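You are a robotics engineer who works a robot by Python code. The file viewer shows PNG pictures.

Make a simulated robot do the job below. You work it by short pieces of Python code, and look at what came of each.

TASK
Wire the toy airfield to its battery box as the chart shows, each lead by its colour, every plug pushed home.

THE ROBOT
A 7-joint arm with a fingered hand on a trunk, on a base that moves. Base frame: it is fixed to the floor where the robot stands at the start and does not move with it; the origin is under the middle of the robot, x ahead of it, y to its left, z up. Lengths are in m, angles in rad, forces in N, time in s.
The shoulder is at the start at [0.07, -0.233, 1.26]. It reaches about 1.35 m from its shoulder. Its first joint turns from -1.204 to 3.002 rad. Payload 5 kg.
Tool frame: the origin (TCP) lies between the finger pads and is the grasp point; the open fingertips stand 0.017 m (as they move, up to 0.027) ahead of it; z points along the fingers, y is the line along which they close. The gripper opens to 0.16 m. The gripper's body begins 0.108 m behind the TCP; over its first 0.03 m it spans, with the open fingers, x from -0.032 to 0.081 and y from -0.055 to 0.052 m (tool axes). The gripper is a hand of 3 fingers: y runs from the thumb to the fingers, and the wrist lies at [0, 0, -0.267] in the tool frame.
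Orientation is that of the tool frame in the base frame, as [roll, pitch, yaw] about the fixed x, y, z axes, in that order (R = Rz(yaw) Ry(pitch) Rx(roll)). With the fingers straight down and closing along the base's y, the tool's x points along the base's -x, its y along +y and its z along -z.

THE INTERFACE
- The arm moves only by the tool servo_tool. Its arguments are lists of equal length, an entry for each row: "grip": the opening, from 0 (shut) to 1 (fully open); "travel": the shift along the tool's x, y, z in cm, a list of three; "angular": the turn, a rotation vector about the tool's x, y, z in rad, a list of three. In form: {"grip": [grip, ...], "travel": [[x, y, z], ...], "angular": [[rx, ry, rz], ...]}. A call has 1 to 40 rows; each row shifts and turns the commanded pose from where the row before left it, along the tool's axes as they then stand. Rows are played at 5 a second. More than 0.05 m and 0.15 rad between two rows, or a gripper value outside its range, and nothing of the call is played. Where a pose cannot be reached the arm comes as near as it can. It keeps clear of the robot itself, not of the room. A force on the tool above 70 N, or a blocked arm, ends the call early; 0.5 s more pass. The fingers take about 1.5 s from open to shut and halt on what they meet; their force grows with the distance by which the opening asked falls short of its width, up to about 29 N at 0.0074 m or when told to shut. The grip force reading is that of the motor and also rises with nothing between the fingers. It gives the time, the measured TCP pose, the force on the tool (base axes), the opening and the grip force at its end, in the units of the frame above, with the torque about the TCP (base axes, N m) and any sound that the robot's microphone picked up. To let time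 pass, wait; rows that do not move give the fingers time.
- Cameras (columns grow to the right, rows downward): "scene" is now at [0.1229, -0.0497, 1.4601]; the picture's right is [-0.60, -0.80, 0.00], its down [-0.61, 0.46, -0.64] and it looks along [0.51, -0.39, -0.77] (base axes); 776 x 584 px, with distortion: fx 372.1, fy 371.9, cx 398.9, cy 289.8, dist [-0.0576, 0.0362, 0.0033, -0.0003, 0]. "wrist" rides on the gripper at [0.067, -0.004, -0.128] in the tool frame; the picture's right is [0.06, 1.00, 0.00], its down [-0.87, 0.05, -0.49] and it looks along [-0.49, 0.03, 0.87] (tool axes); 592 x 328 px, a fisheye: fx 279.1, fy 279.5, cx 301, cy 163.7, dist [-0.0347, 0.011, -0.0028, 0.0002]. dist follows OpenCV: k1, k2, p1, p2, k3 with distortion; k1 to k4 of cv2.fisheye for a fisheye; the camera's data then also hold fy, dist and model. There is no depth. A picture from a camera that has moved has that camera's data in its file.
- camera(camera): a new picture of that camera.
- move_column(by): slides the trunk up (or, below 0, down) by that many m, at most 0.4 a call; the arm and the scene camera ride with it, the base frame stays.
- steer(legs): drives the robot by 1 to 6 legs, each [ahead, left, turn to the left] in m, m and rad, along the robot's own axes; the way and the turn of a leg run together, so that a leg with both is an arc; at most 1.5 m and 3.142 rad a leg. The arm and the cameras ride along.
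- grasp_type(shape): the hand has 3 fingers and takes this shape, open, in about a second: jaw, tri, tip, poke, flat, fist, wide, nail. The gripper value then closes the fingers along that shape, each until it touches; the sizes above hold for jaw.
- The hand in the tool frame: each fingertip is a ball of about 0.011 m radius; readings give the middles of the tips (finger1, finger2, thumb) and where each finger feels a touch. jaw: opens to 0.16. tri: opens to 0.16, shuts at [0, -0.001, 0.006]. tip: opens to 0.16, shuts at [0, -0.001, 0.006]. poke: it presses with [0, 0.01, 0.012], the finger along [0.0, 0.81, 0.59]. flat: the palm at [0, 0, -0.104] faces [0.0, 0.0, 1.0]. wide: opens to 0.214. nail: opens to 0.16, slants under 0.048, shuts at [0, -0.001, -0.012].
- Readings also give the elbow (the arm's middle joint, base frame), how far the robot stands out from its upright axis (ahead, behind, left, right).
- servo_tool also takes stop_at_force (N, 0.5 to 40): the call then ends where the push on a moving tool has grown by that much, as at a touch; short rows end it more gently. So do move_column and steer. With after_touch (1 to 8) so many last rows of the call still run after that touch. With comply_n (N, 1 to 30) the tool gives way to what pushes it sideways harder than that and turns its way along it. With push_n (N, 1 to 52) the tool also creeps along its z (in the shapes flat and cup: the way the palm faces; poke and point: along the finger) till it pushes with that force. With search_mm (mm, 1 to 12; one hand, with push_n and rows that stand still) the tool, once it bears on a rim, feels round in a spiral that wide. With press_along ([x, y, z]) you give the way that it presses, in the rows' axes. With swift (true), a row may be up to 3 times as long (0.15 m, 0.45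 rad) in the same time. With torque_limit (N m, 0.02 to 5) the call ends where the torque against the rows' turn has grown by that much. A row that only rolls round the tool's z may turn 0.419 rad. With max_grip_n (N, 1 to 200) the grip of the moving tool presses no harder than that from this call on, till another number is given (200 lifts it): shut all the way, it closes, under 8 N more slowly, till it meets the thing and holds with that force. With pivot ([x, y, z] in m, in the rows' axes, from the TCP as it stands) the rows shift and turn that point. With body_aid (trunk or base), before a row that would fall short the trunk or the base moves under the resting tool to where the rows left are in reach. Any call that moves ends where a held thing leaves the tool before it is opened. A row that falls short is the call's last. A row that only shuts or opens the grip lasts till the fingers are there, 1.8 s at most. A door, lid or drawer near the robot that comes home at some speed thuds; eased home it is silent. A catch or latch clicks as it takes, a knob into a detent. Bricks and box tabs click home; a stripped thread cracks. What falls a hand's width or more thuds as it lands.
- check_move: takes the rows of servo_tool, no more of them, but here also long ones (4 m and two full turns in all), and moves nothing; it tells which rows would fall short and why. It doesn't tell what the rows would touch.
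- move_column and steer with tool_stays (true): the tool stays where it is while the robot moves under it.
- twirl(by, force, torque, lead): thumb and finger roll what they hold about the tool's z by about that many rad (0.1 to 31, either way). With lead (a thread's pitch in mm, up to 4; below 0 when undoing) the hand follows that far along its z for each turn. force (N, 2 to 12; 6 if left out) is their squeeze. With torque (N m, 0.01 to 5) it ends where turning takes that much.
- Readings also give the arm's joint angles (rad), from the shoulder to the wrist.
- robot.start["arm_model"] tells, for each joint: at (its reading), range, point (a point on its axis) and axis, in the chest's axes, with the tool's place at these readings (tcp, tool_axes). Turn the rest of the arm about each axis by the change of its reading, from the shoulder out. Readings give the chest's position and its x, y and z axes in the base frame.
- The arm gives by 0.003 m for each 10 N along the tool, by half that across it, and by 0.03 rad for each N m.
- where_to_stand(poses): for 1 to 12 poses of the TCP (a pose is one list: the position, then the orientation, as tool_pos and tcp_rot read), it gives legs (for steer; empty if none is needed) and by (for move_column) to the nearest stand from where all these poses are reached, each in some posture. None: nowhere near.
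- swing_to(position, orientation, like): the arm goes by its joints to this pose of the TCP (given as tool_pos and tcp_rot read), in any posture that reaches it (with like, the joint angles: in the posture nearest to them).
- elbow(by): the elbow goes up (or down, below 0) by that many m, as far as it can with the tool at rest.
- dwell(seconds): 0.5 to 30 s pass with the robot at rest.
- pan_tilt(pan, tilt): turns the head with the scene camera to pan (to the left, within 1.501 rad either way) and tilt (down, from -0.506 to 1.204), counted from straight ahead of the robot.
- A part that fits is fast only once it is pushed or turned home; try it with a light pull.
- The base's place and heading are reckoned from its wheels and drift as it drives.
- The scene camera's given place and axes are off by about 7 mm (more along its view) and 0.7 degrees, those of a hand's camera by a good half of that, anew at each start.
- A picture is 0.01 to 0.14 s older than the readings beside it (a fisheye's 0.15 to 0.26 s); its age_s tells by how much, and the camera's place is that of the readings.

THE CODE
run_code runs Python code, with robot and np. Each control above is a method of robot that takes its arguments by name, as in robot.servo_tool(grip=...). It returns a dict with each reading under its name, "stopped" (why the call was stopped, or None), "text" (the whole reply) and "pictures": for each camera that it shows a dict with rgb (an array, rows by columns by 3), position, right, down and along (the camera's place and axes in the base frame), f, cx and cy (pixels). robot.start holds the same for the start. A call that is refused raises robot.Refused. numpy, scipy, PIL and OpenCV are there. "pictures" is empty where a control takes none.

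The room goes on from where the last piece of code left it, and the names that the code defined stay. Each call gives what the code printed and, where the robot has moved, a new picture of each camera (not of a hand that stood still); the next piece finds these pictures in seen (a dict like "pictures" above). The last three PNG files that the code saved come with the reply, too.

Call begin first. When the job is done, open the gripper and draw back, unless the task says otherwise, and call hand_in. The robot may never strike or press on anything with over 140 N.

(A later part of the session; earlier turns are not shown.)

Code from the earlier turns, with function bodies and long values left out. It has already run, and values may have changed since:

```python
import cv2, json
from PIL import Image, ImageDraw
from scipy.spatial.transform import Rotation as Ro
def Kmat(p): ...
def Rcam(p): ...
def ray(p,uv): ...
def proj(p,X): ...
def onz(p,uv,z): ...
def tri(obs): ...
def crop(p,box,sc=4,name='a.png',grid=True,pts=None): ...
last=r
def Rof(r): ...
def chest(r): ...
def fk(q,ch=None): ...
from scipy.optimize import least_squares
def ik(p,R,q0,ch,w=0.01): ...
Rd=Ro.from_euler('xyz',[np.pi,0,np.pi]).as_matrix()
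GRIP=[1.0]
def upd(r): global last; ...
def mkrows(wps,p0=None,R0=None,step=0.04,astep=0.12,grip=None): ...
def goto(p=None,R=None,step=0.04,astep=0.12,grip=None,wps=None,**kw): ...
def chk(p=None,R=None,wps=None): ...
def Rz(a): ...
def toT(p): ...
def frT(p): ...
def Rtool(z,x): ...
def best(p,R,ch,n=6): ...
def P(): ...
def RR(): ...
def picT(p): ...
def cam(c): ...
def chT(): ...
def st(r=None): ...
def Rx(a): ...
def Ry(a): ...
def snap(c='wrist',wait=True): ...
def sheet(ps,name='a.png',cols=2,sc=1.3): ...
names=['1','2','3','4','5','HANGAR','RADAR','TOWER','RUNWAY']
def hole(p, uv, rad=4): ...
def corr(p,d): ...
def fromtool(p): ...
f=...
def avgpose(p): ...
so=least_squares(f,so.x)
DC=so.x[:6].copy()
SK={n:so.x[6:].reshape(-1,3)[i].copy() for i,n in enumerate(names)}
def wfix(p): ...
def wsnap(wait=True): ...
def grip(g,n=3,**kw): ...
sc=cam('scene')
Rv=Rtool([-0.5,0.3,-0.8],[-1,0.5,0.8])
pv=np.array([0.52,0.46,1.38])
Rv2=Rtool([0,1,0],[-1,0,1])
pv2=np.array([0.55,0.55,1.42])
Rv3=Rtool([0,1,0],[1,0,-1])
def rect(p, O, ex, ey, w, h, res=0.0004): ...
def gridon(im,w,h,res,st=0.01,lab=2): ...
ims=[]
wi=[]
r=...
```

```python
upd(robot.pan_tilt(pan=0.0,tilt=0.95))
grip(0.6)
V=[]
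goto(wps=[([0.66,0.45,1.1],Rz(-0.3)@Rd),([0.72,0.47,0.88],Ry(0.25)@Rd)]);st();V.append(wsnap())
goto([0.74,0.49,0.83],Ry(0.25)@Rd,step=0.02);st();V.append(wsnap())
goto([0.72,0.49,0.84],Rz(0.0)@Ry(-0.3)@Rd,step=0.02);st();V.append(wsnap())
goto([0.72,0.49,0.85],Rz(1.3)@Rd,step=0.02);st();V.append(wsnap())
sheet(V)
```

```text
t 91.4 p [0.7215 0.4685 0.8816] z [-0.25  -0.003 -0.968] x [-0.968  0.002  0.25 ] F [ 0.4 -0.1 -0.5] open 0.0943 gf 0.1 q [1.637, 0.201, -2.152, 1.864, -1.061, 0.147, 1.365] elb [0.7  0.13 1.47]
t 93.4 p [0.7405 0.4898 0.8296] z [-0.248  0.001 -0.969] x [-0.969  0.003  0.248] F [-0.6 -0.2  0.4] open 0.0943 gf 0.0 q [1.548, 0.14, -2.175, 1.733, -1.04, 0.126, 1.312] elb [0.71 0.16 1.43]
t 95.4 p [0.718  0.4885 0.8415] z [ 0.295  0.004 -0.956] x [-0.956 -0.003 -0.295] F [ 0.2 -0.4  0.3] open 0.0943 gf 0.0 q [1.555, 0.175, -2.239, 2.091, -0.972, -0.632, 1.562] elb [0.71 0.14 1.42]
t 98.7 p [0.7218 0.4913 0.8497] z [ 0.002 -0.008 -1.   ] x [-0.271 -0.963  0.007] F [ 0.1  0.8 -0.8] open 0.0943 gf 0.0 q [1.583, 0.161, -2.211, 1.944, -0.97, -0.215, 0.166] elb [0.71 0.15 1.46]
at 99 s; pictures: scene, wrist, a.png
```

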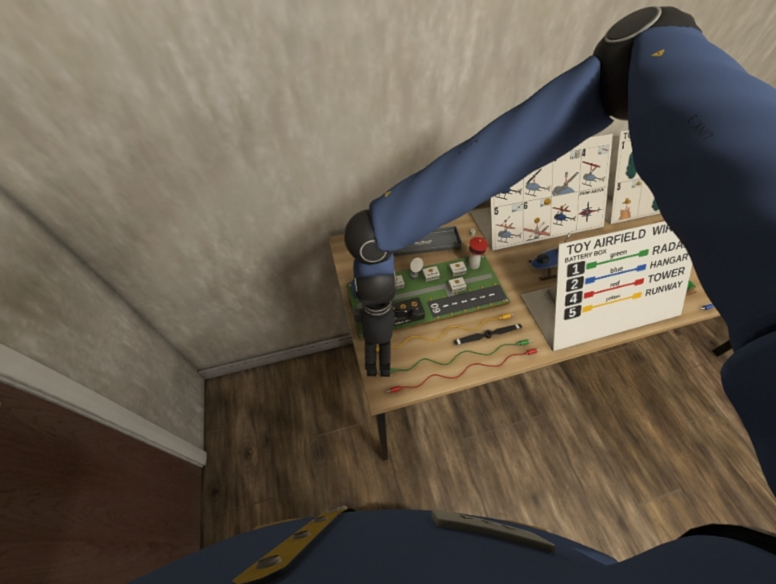

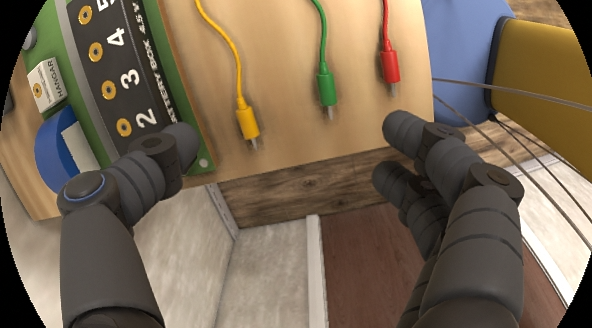

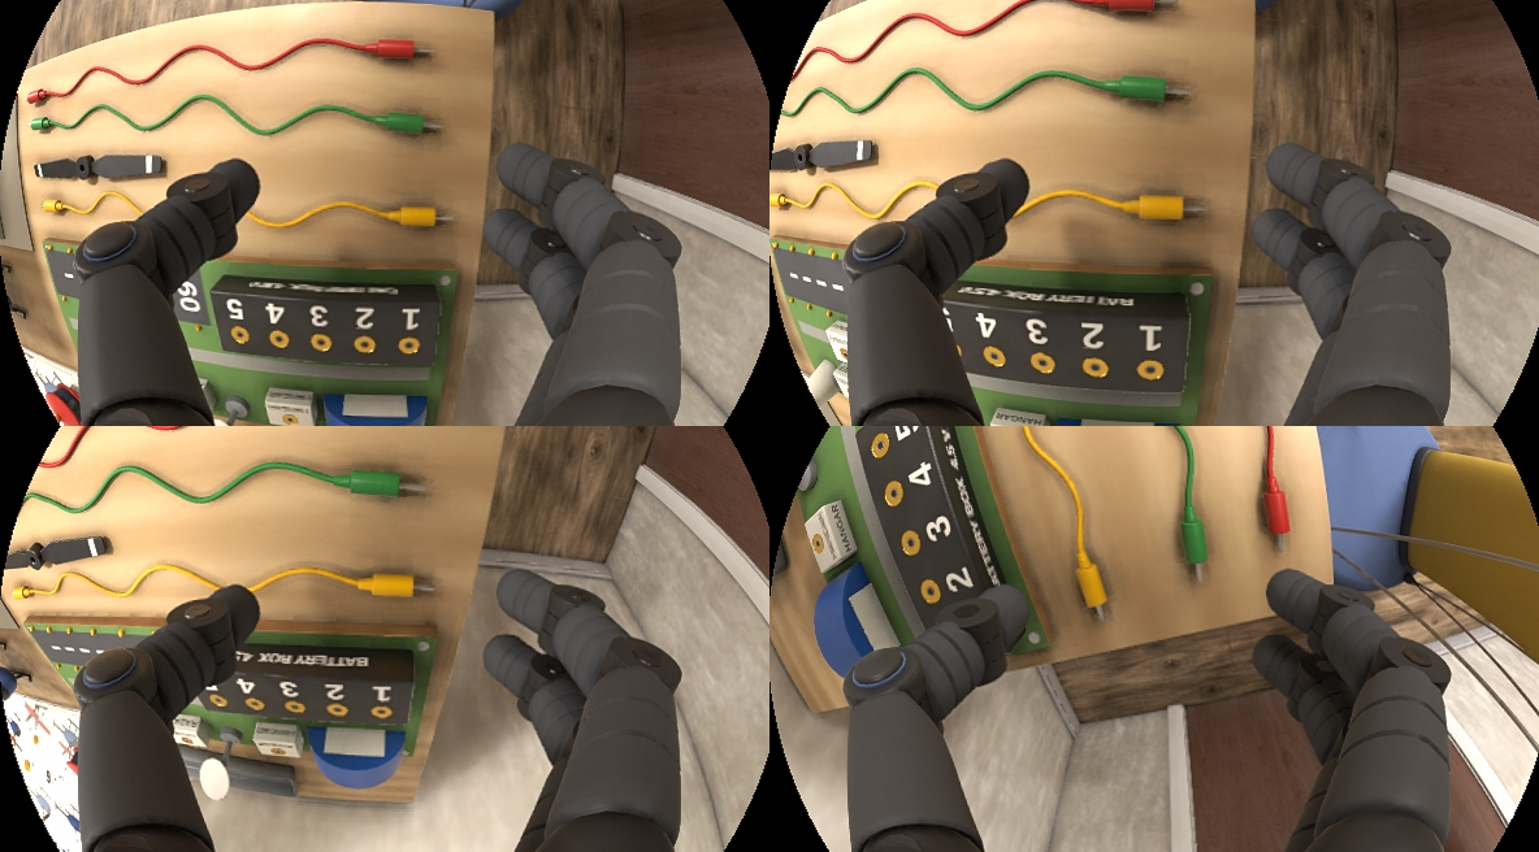

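```python
def s2(u,i): return np.array(u,float)/1.3-[592*(i%2),328*(i//2)]
print(tri([(V[i],s2(u,i)) for i,u in enumerate([(454,217),(1203,208),(433,588),(1103,618)])]))
print(tri([(V[i],s2(u,i)) for i,u in enumerate([(440,127),(1187,93),(425,487),(1200,581)])]))
def ortho(p,c,z,half=(0.04,0.04),res=0.0002,lab=1):
    # picture as seen from the robot: up=+X, left=+Y ; labels: mm right, mm down from c
    w=(-half[1],half[1]);h=(-half[0],half[0])
    im=rect(p,np.array([c[0],c[1],z]),np.array([0,-1.,0]),np.array([-1.,0,0]),w,h,res)
    return gridon(im,w,h,res,lab=lab)
sheet([ortho(v,(0.755,0.50),0.768) for v in V],sc=1.5)
print(proj(V[3],SK['3']),proj(V[1],SK['1']),hole(V[3],proj(V[3],SK['3'])),hole(V[1],proj(V[1],SK['1'])))
```

```text
(array([0.758 , 0.5233, 0.765 ]), [array([-2.5, -0.2]), array([0.7, 0.9]), array([1.4, 0.1]), array([0.8, 0.6])])
(array([0.6939, 0.5095, 0.7642]), [array([-0. , -0.7]), array([1. , 0.2]), array([1. , 1.7]), array([ 0.2, -1.9])])
[107.6473  88.6987] [292.2106 285.2166] [108.113   89.6486] [292.7633 284.3797]
at 99 s; pictures: a.png
```

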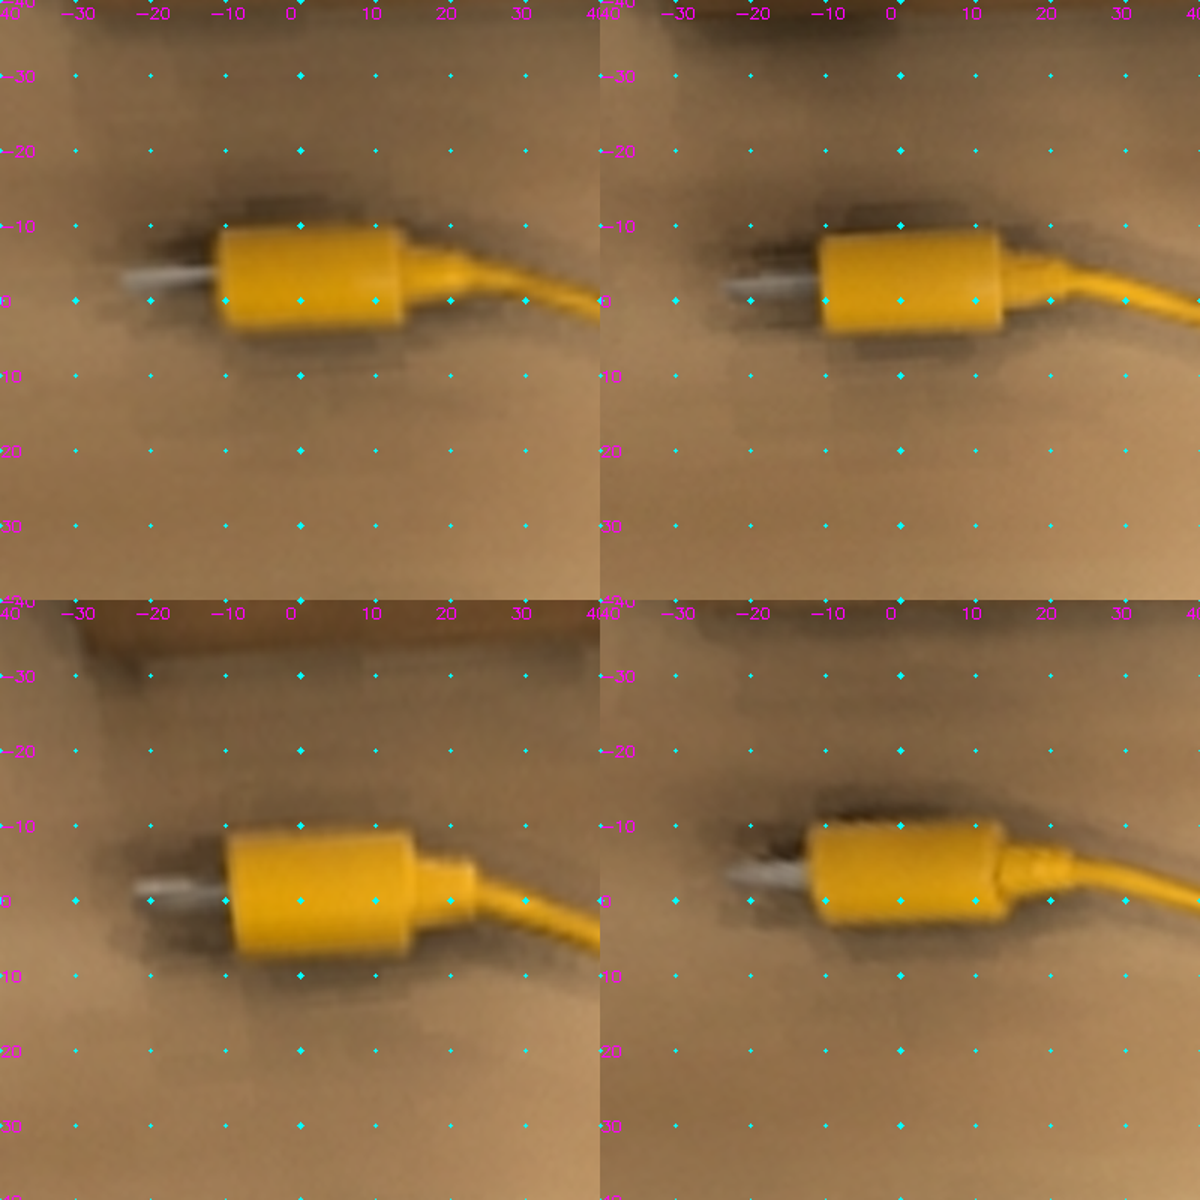

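```python
sheet([ortho(V[0],(0.64,0.49),0.7655),ortho(V[3],(0.64,0.49),0.7655),ortho(V[0],(0.695,0.49),0.7655),ortho(V[3],(0.695,0.49),0.7655)],sc=1.3)
def pinchframe(th=np.radians(28),gam=np.radians(25.5)):
    m=np.array([np.cos(gam),np.sin(gam),0]);z=np.array([0,0,1.])
    a=np.cos(th)*z+np.sin(th)*m;n=np.cos(th)*m-np.sin(th)*z
    return np.array([a,n,np.cross(a,n)]).T
PF=pinchframe()
M0=np.array([-0.0075,-0.001,0.0055])
def Rwith(a_w,n_w,PF_=None):
    PF_=PF if PF_ is None else PF_
    a_w=np.array(a_w,float);a_w/=np.linalg.norm(a_w);n_w=np.array(n_w,float);n_w-=a_w*(n_w@a_w);n_w/=np.linalg.norm(n_w)
    return np.array([a_w,n_w,np.cross(a_w,n_w)]).T@PF_.T
Rp=Rwith([0,1,0],[0,0,1]);print(Rp)
Ri=Rwith([0,0,-1],[0,-1,0]);print(Ri)
print(chT())
for p,R in [([0.64,0.48,0.775],Rp),([0.85,0.40,0.82],Ri)]:
    b=best(p,R,chT());print(b,fk(b[1],chT())[2][[3,4,5]])
chk(wps=[([0.68,0.48,0.92],None),([0.66,0.48,0.92],Rd),([0.64,0.48,0.88],Rp),([0.64,0.48,0.78],Rp)])
```

```text
[[-0.4305  0.9026  0.    ]
 [ 0.4237  0.2021  0.8829]
 [ 0.7969  0.3801 -0.4695]]
[[ 0.4305 -0.9026  0.    ]
 [-0.7969 -0.3801  0.4695]
 [-0.4237 -0.2021 -0.8829]]
(array([0.1803, 0.5849, 1.4724]), array([[ 0.968 ,  0.2509,  0.004 ],
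       [-0.2509,  0.968 , -0.0031],
       [-0.0047,  0.002 ,  1.    ]]))
(np.float64(0.7478796181000593), array([ 0.7426,  0.7994, -1.5614,  1.7654, -0.5427,  0.3301,  1.5592])) [[ 0.3639 -0.0916  1.1638]
 [ 0.6271  0.1789  0.9666]
 [ 0.64    0.2445  0.9002]]
(np.float64(0.6701772288172076), array([ 1.2931,  0.5635, -1.8692,  1.6071, -0.7959,  0.1079, -1.2703])) [[ 0.5734 -0.0358  1.326 ]
 [ 0.8431  0.2373  1.1417]
 [ 0.85    0.2747  1.0554]]
every row is in reach
fingertips at the last pose, as now bent (base frame): [[0.831, 0.175, 0.812], [0.838, 0.158, 0.788], [0.727, 0.188, 0.755]]
at 99 s; pictures: scene, wrist, a.png
```

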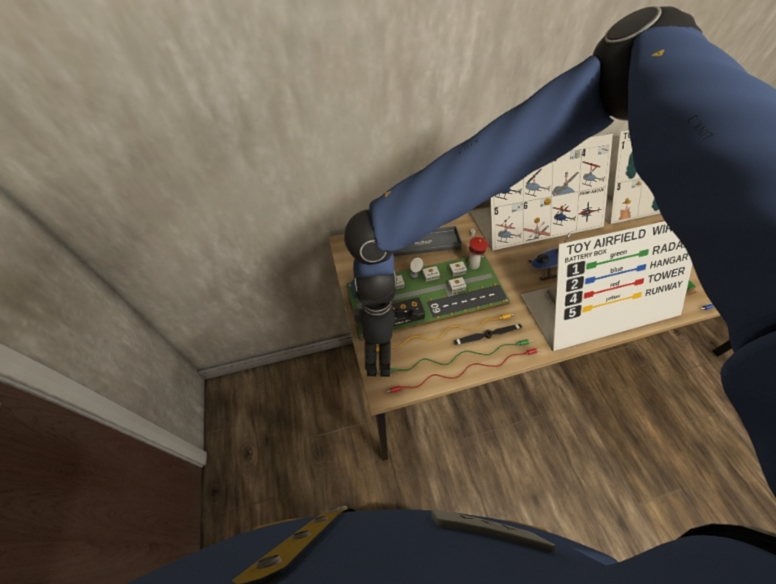

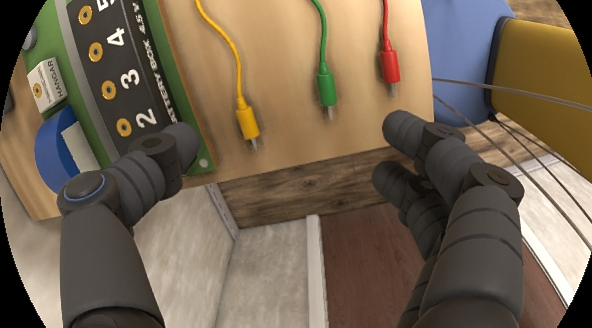

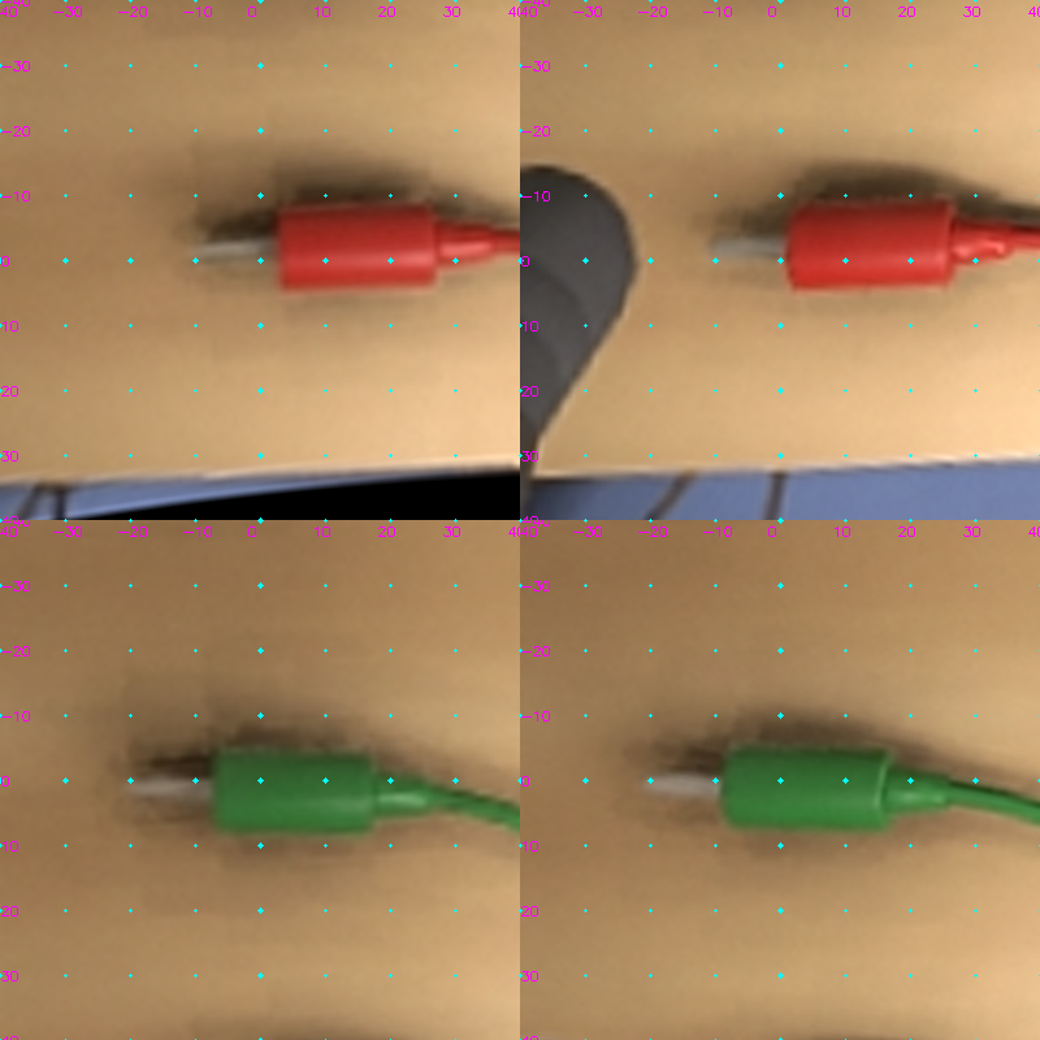

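```python
goto([0.68,0.48,0.92]);
upd(robot.grasp_type(shape='tip')); grip(0.125)
d=np.array([-0.027,1,0]);Rp=Rwith(d,[0,0,1])
pin_pt=np.array([0.6423,0.470,0.759+0.011])
goto(wps=[([0.66,0.48,0.92],Rd),([0.65,0.47,0.88],Rp)]);st()
goto(pin_pt+[0,0,0.035]-Rp@M0,Rp,step=0.02);st();print(last['fingertips'])
w=wsnap();crop(w,(150,40,450,260),4,'a.png',pts=proj(w,[[0.6415,0.5,0.7655],[0.6425,0.463,0.7655]]))
def tipsW(): return P()+np.array(last['fingertips'])@RR().T
print(tipsW())
```

```text
t 109.6 p [0.65   0.4701 0.8804] z [-0.034  0.883 -0.468] x [-0.444  0.406  0.799] F [-0.3  0.6 -0.2] open 0.0194 gf 0.1 q [1.065, 0.859, -1.829, 1.941, -0.41, 0.353, 1.758] elb [ 0.41 -0.13  1.27]
t 110.8 p [0.6395 0.4685 0.8138] z [-0.024  0.884 -0.466] x [-0.44   0.409  0.799] F [ 0.3 -0.9 -0.8] open 0.0194 gf 0.1 q [0.998, 0.829, -1.855, 1.861, -0.367, 0.365, 1.689] elb [ 0.41 -0.12  1.24]
[[0.014, 0.02, 0.0062], [-0.0139, 0.0196, 0.0066], [0.0004, -0.022, 0.0054]]
[[0.651  0.4842 0.8299]
 [0.6629 0.473  0.8073]
 [0.6193 0.4685 0.8034]]
at 111 s; pictures: scene, wrist, a.png
```

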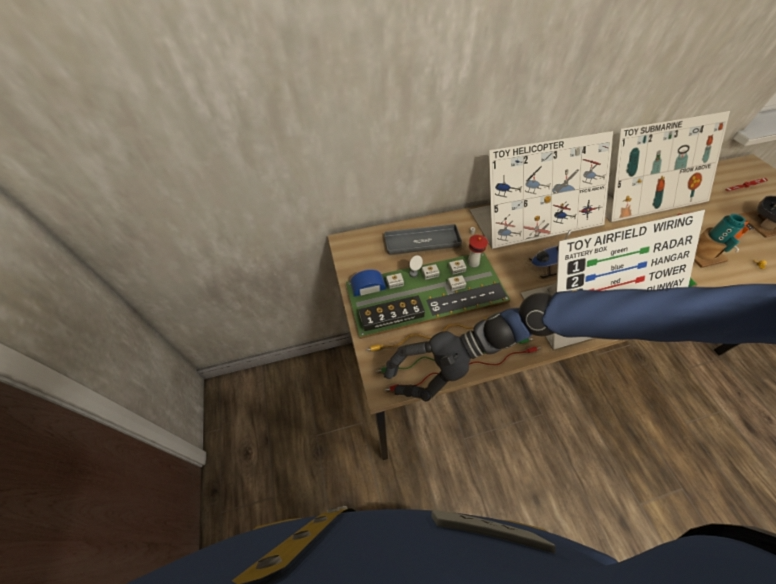

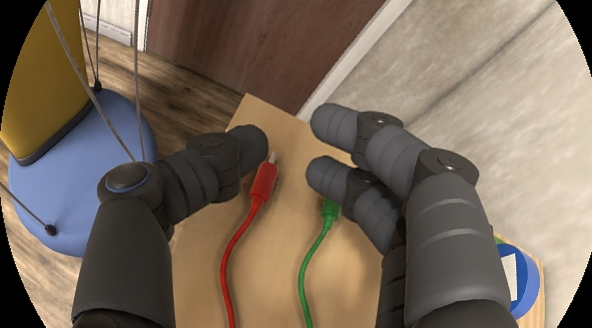

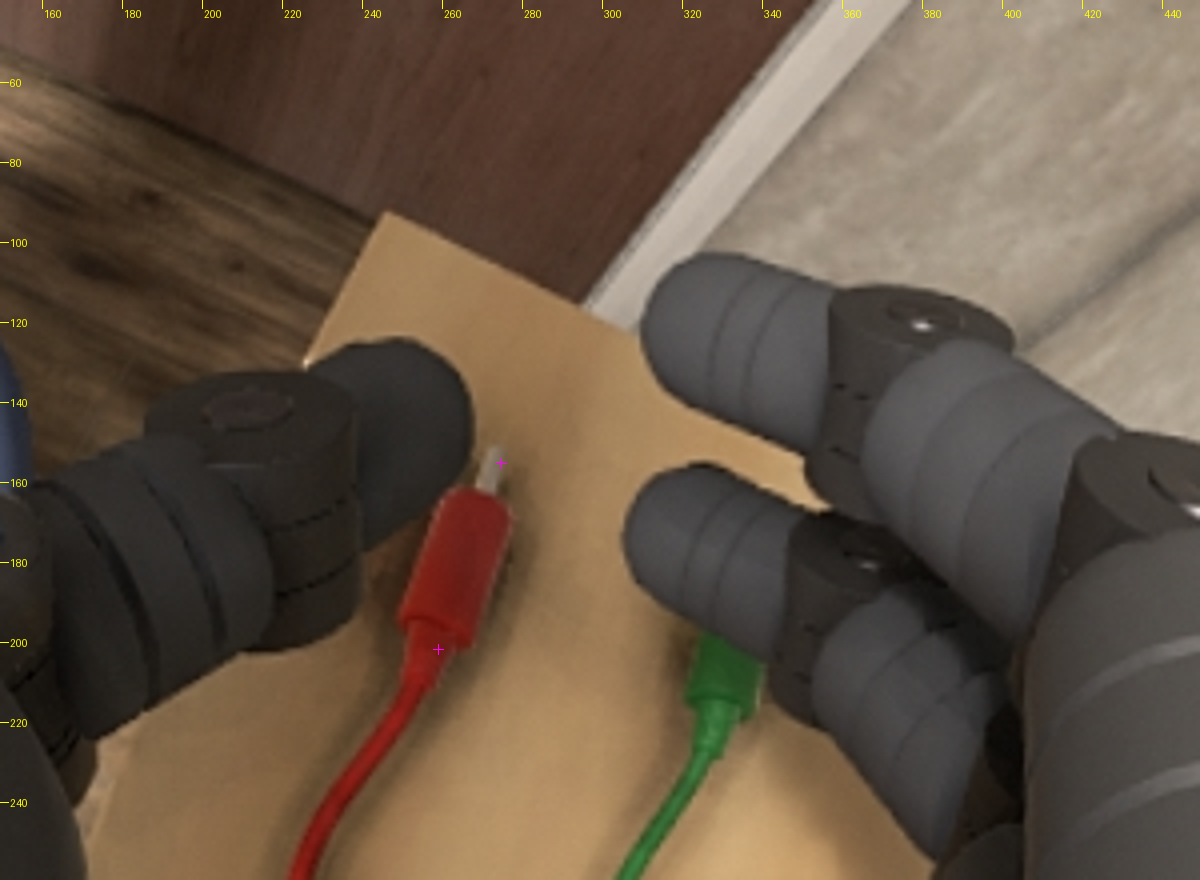

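```python
def circ(c,nrm,r,n=40):
    nrm=np.array(nrm,float);nrm/=np.linalg.norm(nrm);a=np.cross(nrm,[0.3,0.5,0.8]);a/=np.linalg.norm(a);b=np.cross(nrm,a)
    t=np.linspace(0,2*np.pi,n);return c+r*(np.outer(np.cos(t),a)+np.outer(np.sin(t),b))
def plugmodel(p,tip,a):
    a=np.array(a,float);a/=np.linalg.norm(a);L=[]
    s=np.cross(a,tip-p['position']);s/=np.linalg.norm(s)
    for s0,s1,r in [(0,.012,.002),(.012,.036,.0065),(.036,.044,.0035)]:
        for k in (s0,s1): L.append(circ(tip-a*k,a,r))
        for sg in (-1,1): L.append(np.array([tip-a*s0+sg*r*s,tip-a*s1+sg*r*s]))
    return L
def overlay(p,box,sc,curves,name='a.png',gamma=0.8):
    q=dict(p);q['rgb']=(255*(p['rgb']/255.)**gamma).astype(np.uint8)
    im=crop(q,box,sc,name);d=ImageDraw.Draw(im)
    for c in curves:
        u=(np.atleast_2d(proj(p,c))+.5-box[:2])*sc
        d.line([tuple(x) for x in u],fill=(0,255,255),width=1)
    im.save(name);return im
def balls(p): return [circ(t,t-p['position'],0.011) for t in tipsW()]
print(proj(w,[[0.6415,0.5,0.7655],[0.6425,0.463,0.7655]]))
overlay(w,(200,80,380,230),6,balls(w)+plugmodel(w,np.array([0.6415,0.4995,0.7655]),d));
```

```text
[[274.9886 155.4533]
 [259.1783 201.9767]]
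at 111 s; pictures: a.png
```

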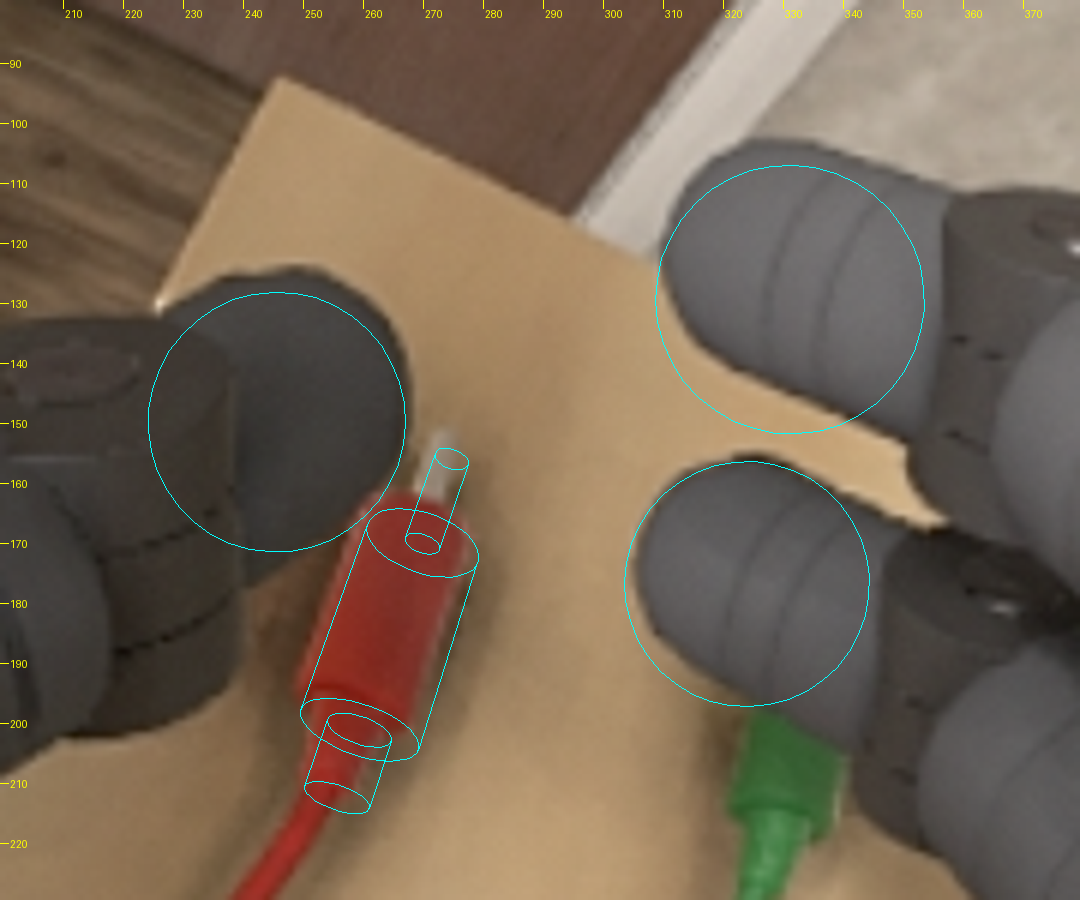

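```python
def touches(r=None):
    r=r or last
    return {k:v for k,v in r.items() if 'touch' in k or 'sound' in k or 'hear' in k}
pin_pt=np.array([0.6418,0.4705,0.770])
goto(pin_pt+[0,0,0.012]-Rp@M0,Rp,step=0.01);st()
r=goto(P()+[0,0,-0.016],step=0.002,stop_at_force=2.0);st();print(r['text']);print(tipsW())
w=wsnap();st();overlay(w,(200,80,380,230),6,balls(w)+plugmodel(w,np.array([0.6415,0.4995,0.7655]),d));
```

```text
t 112.2 p [0.6405 0.4691 0.7912] z [-0.023  0.881 -0.472] x [-0.438  0.415  0.797] F [-0.9  0.   0. ] open 0.0194 gf 0.0 q [0.977, 0.808, -1.857, 1.819, -0.363, 0.374, 1.672] elb [ 0.41 -0.11  1.22]
STOPPED: stopped in row 6: the force on the tool changed by as much as was asked; the commanded pose now lies on the row's line, as far along as the tool got
t 113.8 p [0.6394 0.4693 0.7837] z [-0.025  0.881 -0.472] x [-0.437  0.415  0.798] F [-0.5 -1.3  1.5] open 0.0193 gf 0.2 q [0.967, 0.805, -1.857, 1.806, -0.363, 0.375, 1.663] elb [ 0.42 -0.11  1.22]
time_s: 113.8
tool_pos: [0.776, 0.1639, 0.7837]
tcp_rot: [2.471, -0.924, 1.956]
wrist_force: [-1.0, -1.0, 1.5]
ft_torque: [0.02, 0.02, -0.05]
opening: 0.0193
gripper_force: 0.2
shape: tip
fingertips: [[0.014, 0.02, 0.0062], [-0.0139, 0.0196, 0.0066], [0.0004, -0.022, 0.0054]]
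touch: [-, -, [-0.0074, -0.024, 0.0186]]
joint angles: [0.967, 0.805, -1.857, 1.806, -0.363, 0.375, 1.663]
elbow: [0.3347, -0.2671, 1.2196]
joints allow a turn about the tool's z of: [1.396, -4.887]
trunk travel left (down, up): [-0.854, 0.086]
robot x, y, heading: [0.3998, 0.464, -0.678]
stands out: [0.621, 0.28, 0.28, 0.71]
chest position: [0.4025, 0.4567, 1.463]
chest axes: [[0.7784, -0.6278, -0.0036], [0.6278, 0.7784, 0.0042], [0.0002, -0.0055, 1.0]]
head pan, tilt: [0.002, 0.949]
stopped in row 6: the force on the tool changed by as much as was asked; the commanded pose now lies on the row's line, as far along as the tool got
[[0.6511 0.4851 0.7994]
 [0.6629 0.4737 0.7768]
 [0.6193 0.4692 0.7732]]
t 114.3 p [0.6396 0.469  0.7837] z [-0.024  0.881 -0.472] x [-0.438  0.416  0.797] F [ 0.4 -0.2  0.8] open 0.0193 gf 0.1 q [0.969, 0.805, -1.857, 1.805, -0.363, 0.375, 1.663] elb [ 0.42 -0.11  1.22]
at 114 s; pictures: scene, wrist, a.png
```

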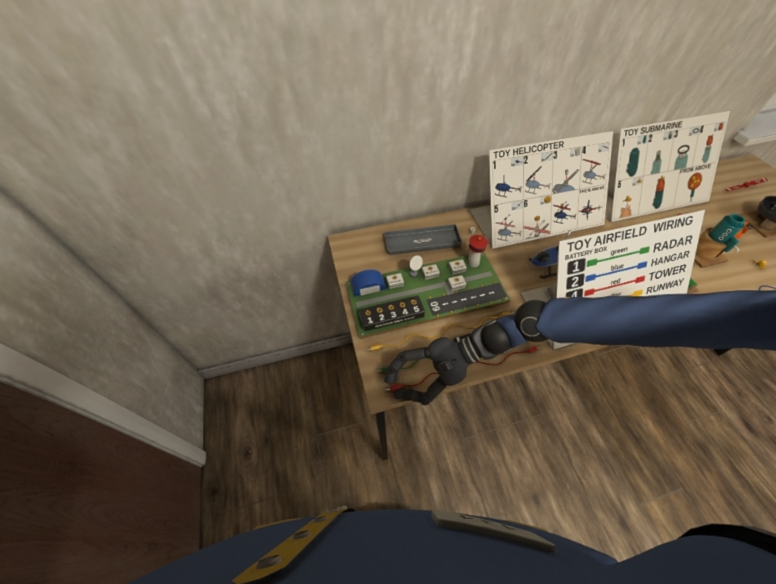

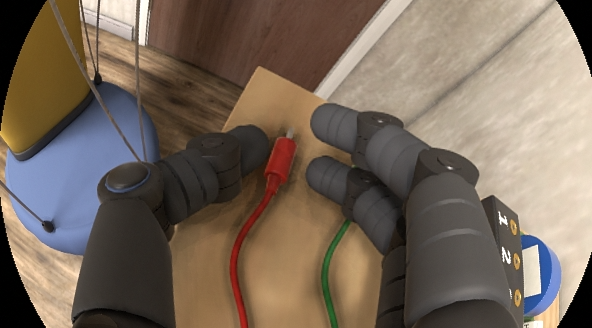

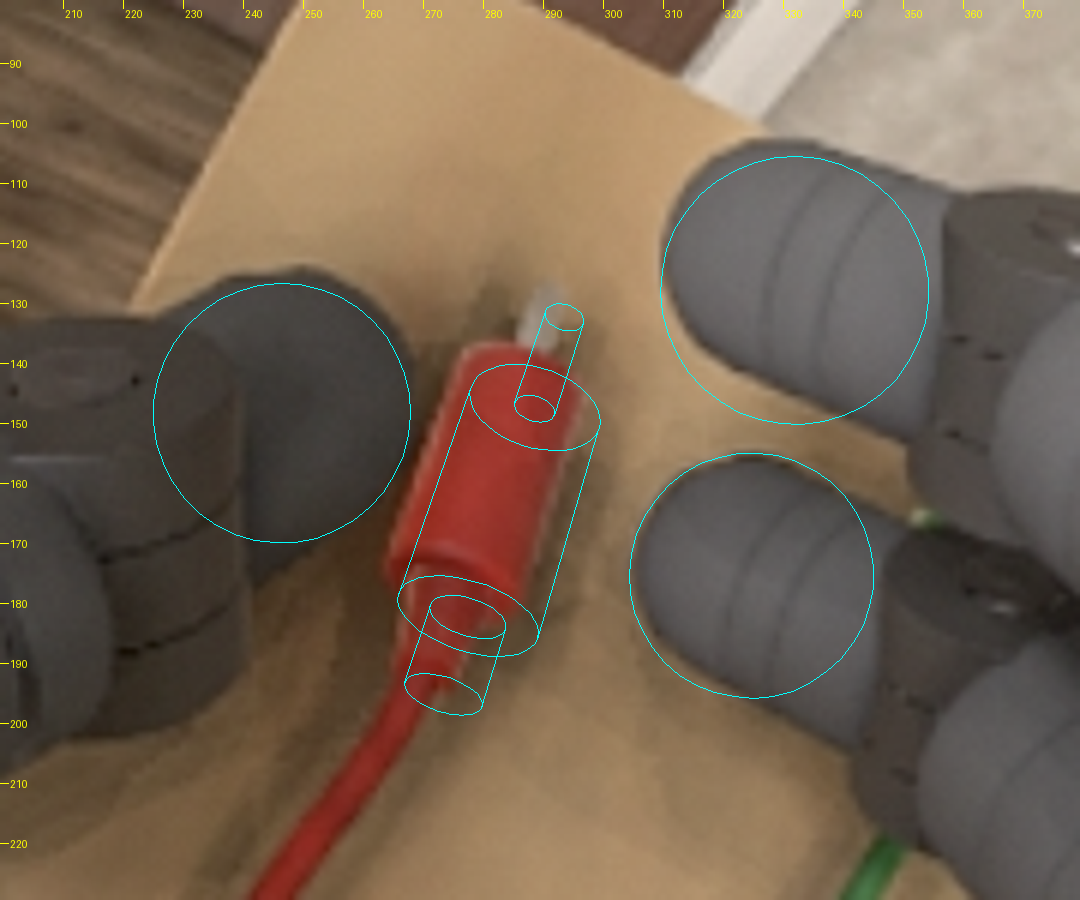

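```python
def info():
    st();print('tips',np.array(last['fingertips']).tolist(),'touch',last.get('touch'),{k:v for k,v in last.items() if k in('sound','heard')});print(tipsW())
grip(0.075);info()
r=goto(P()+[0,0,-0.005],step=0.001,stop_at_force=2.0);info()
w=wsnap();a=overlay(w,(220,90,360,210),5,balls(w))
grip(0.0,n=5,max_grip_n=8);info()
w=wsnap();b=overlay(w,(220,90,360,210),5,balls(w));sheet([np.array(a),np.array(b)],sc=1)
```

```text
t 115.8 p [0.6394 0.4688 0.7837] z [-0.024  0.88  -0.474] x [-0.437  0.417  0.797] F [-0.3 -0.3 -0.1] open 0.0109 gf 0.0 q [0.969, 0.805, -1.857, 1.805, -0.363, 0.377, 1.663] elb [ 0.42 -0.11  1.22]
tips [[0.0156, 0.0165, 0.007], [-0.0159, 0.0171, 0.0059], [0.0004, -0.0199, 0.0057]] touch None {}
[[0.6472 0.4852 0.799 ]
 [0.6616 0.4713 0.7746]
 [0.6212 0.4695 0.7739]]
STOPPED: stopped in row 4: the force on the tool changed by as much as was asked; the commanded pose now lies on the row's line, as far along as the tool got
t 117.1 p [0.6398 0.4681 0.7825] z [-0.024  0.88  -0.474] x [-0.437  0.417  0.797] F [ 0.  -0.5  0.1] open 0.0121 gf 0.1 q [0.965, 0.803, -1.855, 1.803, -0.363, 0.375, 1.662] elb [ 0.41 -0.11  1.22]
tips [[0.0156, 0.0165, 0.007], [-0.0159, 0.0171, 0.0059], [-0.0003, -0.0185, 0.0047]] touch [None, None, [-0.0079, -0.0201, 0.0186]] {}
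[[0.6476 0.4845 0.7978]
 [0.662  0.4706 0.7734]
 [0.6232 0.468  0.7731]]
t 119.4 p [0.64   0.4694 0.7822] z [-0.025  0.881 -0.473] x [-0.438  0.416  0.797] F [ 0.2 -1.1  1.1] open 0.0001 gf 5.9 q [0.965, 0.803, -1.855, 1.803, -0.363, 0.375, 1.662] elb [ 0.41 -0.11  1.22]
tips [[0.0148, 0.0063, 0.0056], [-0.0143, 0.0127, 0.0065], [-0.0005, -0.0092, 0.0038]] touch [None, [-0.0141, 0.004, 0.0079], [-0.0078, -0.0049, 0.0068]] {}
[[0.639  0.4819 0.7937]
 [0.6575 0.4721 0.7725]
 [0.6318 0.4705 0.7766]]
at 120 s; pictures: scene, wrist, a.png
```

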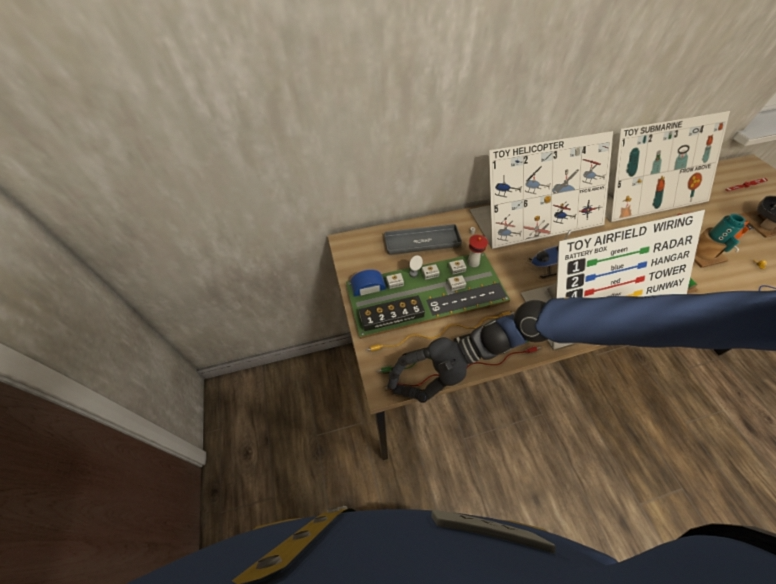

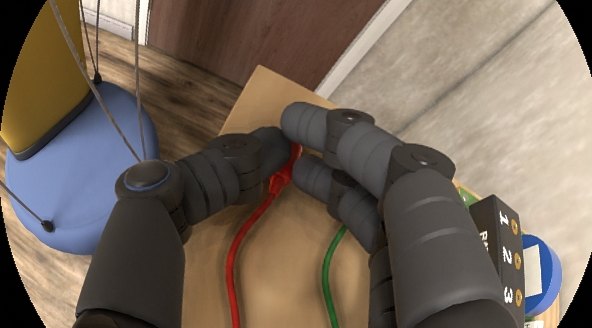

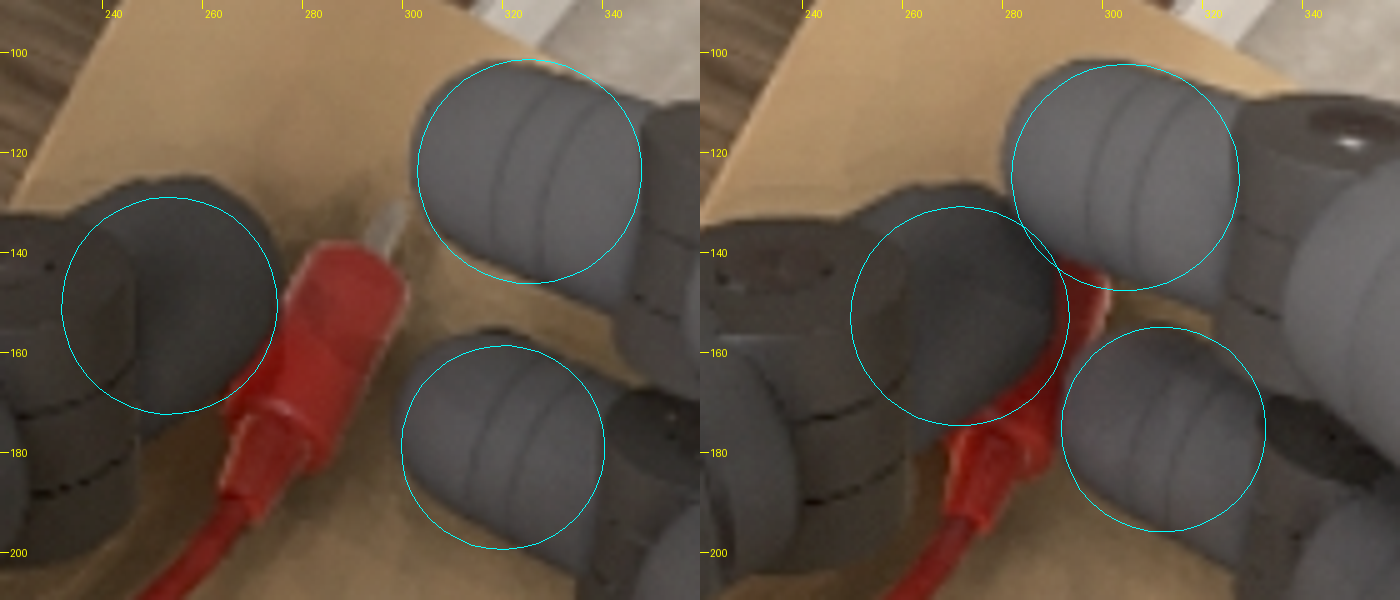

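```python
r=goto(P()+[0,0,0.012],step=0.003);info()
w=wsnap();a=overlay(w,(220,90,360,210),5,[]);info()
upd(robot.dwell(seconds=3));info()
w=wsnap();b=overlay(w,(220,90,360,210),5,[]);sheet([np.array(a),np.array(b)],sc=1)
```

```text
STOPPED: stopped in row 4: the held thing left the tool; the commanded pose is now the measured one
t 121.2 p [0.6392 0.4704 0.791 ] z [-0.025  0.88  -0.474] x [-0.439  0.416  0.796] F [ 0.3  0.1 -0.6] open 0.0001 gf 5.4 q [0.97, 0.812, -1.848, 1.82, -0.372, 0.37, 1.669] elb [ 0.42 -0.11  1.22]
tips [[0.0158, 0.0065, 0.0055], [-0.0148, 0.0064, 0.0051], [0.0, -0.0085, 0.0043]] touch None {}
[[0.638  0.4833 0.8034]
 [0.6513 0.4702 0.7792]
 [0.6315 0.4723 0.7858]]
t 121.8 p [0.6392 0.4703 0.7911] z [-0.022  0.881 -0.472] x [-0.436  0.417  0.797] F [ 0.8 -0.2  0.6] open 0.0001 gf 8.1 q [0.97, 0.812, -1.848, 1.82, -0.372, 0.37, 1.669] elb [ 0.42 -0.11  1.22]
tips [[0.0142, 0.0046, 0.0059], [-0.0148, 0.0064, 0.0051], [0.0003, -0.007, 0.0044]] touch None {}
[[0.6371 0.4825 0.8014]
 [0.6514 0.4701 0.7793]
 [0.6327 0.4728 0.7866]]
t 125.5 p [0.6392 0.4703 0.7911] z [-0.022  0.881 -0.472] x [-0.436  0.417  0.797] F [ 0.1  0.3 -0.5] open 0.0001 gf 7.9 q [0.97, 0.812, -1.848, 1.82, -0.372, 0.37, 1.669] elb [ 0.42 -0.11  1.22]
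tips [[0.0142, 0.0046, 0.0059], [-0.0154, 0.0061, 0.0058], [0.0003, -0.007, 0.0044]] touch None {}
[[0.6371 0.4825 0.8014]
 [0.6513 0.4704 0.7784]
 [0.6327 0.4728 0.7866]]
at 126 s; pictures: scene, wrist, a.png
```

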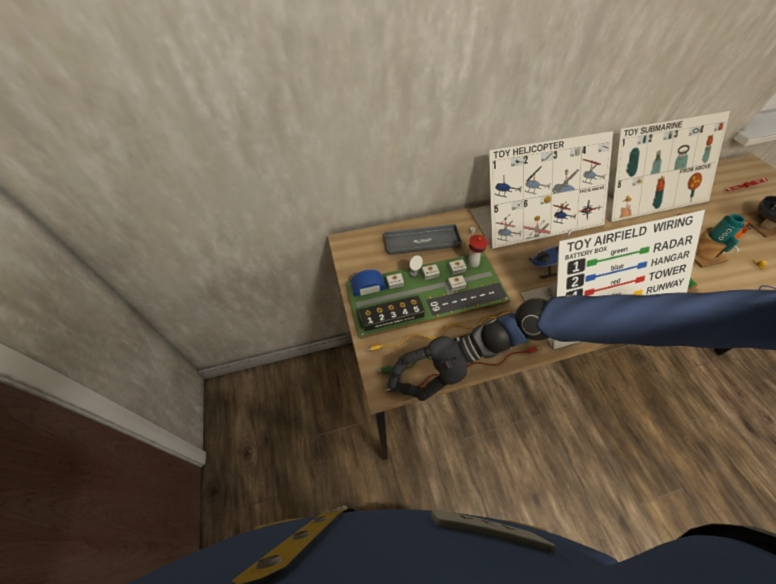

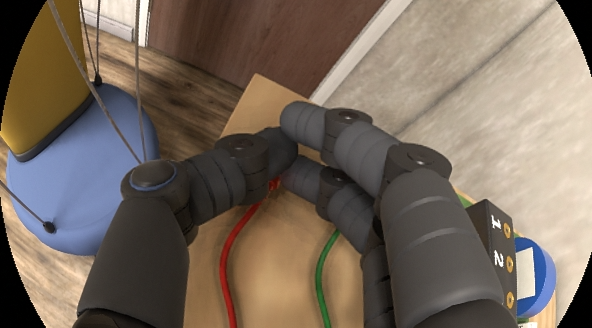

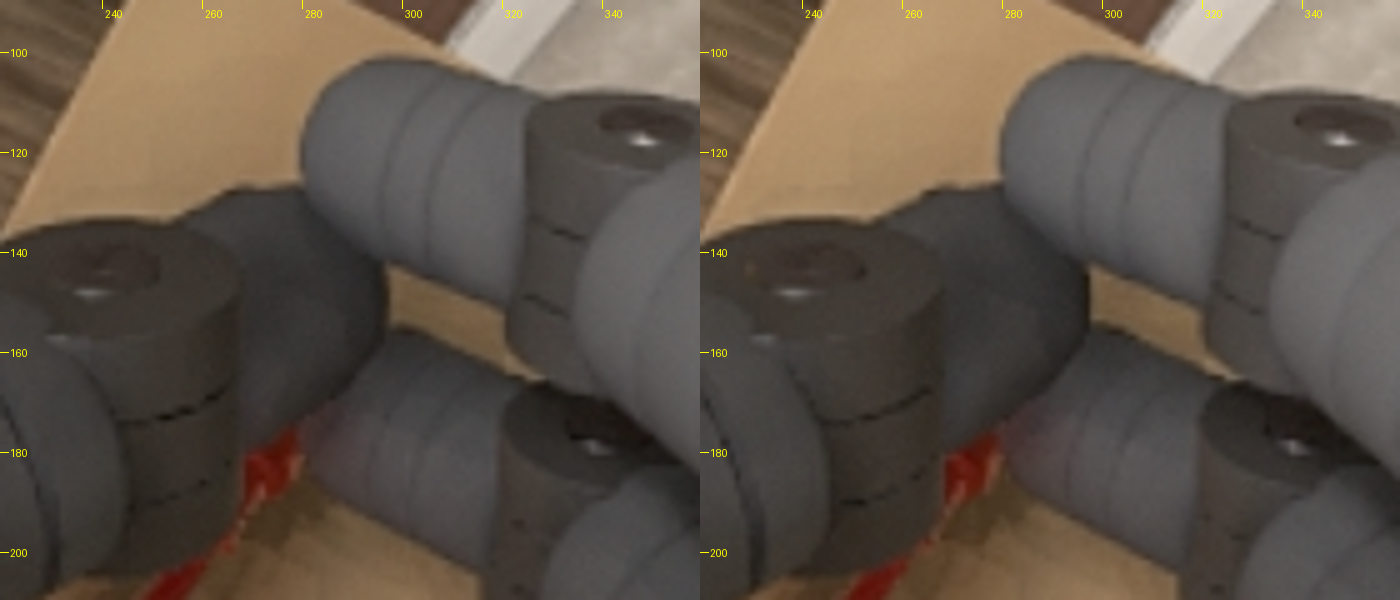

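```python
goto(P()+[0,0,0.012],step=0.006);grip(0.15)
w=wsnap();info()
sheet([ortho(w,(0.64,0.48),0.7665)],cols=1,sc=2)
```

```text
t 131.2 p [0.6396 0.4699 0.8035] z [-0.023  0.881 -0.473] x [-0.439  0.416  0.796] F [ 1.1 -0.2 -0.1] open 0.0233 gf 0.0 q [0.977, 0.822, -1.84, 1.843, -0.38, 0.361, 1.679] elb [ 0.41 -0.11  1.22]
tips [[0.0147, 0.022, 0.0051], [-0.0155, 0.0228, 0.0052], [-0.0004, -0.0238, 0.006]] touch None {}
[[0.6528 0.4855 0.8211]
 [0.6668 0.4732 0.7973]
 [0.6183 0.4697 0.7914]]
at 131 s; pictures: scene, wrist, a.png
```

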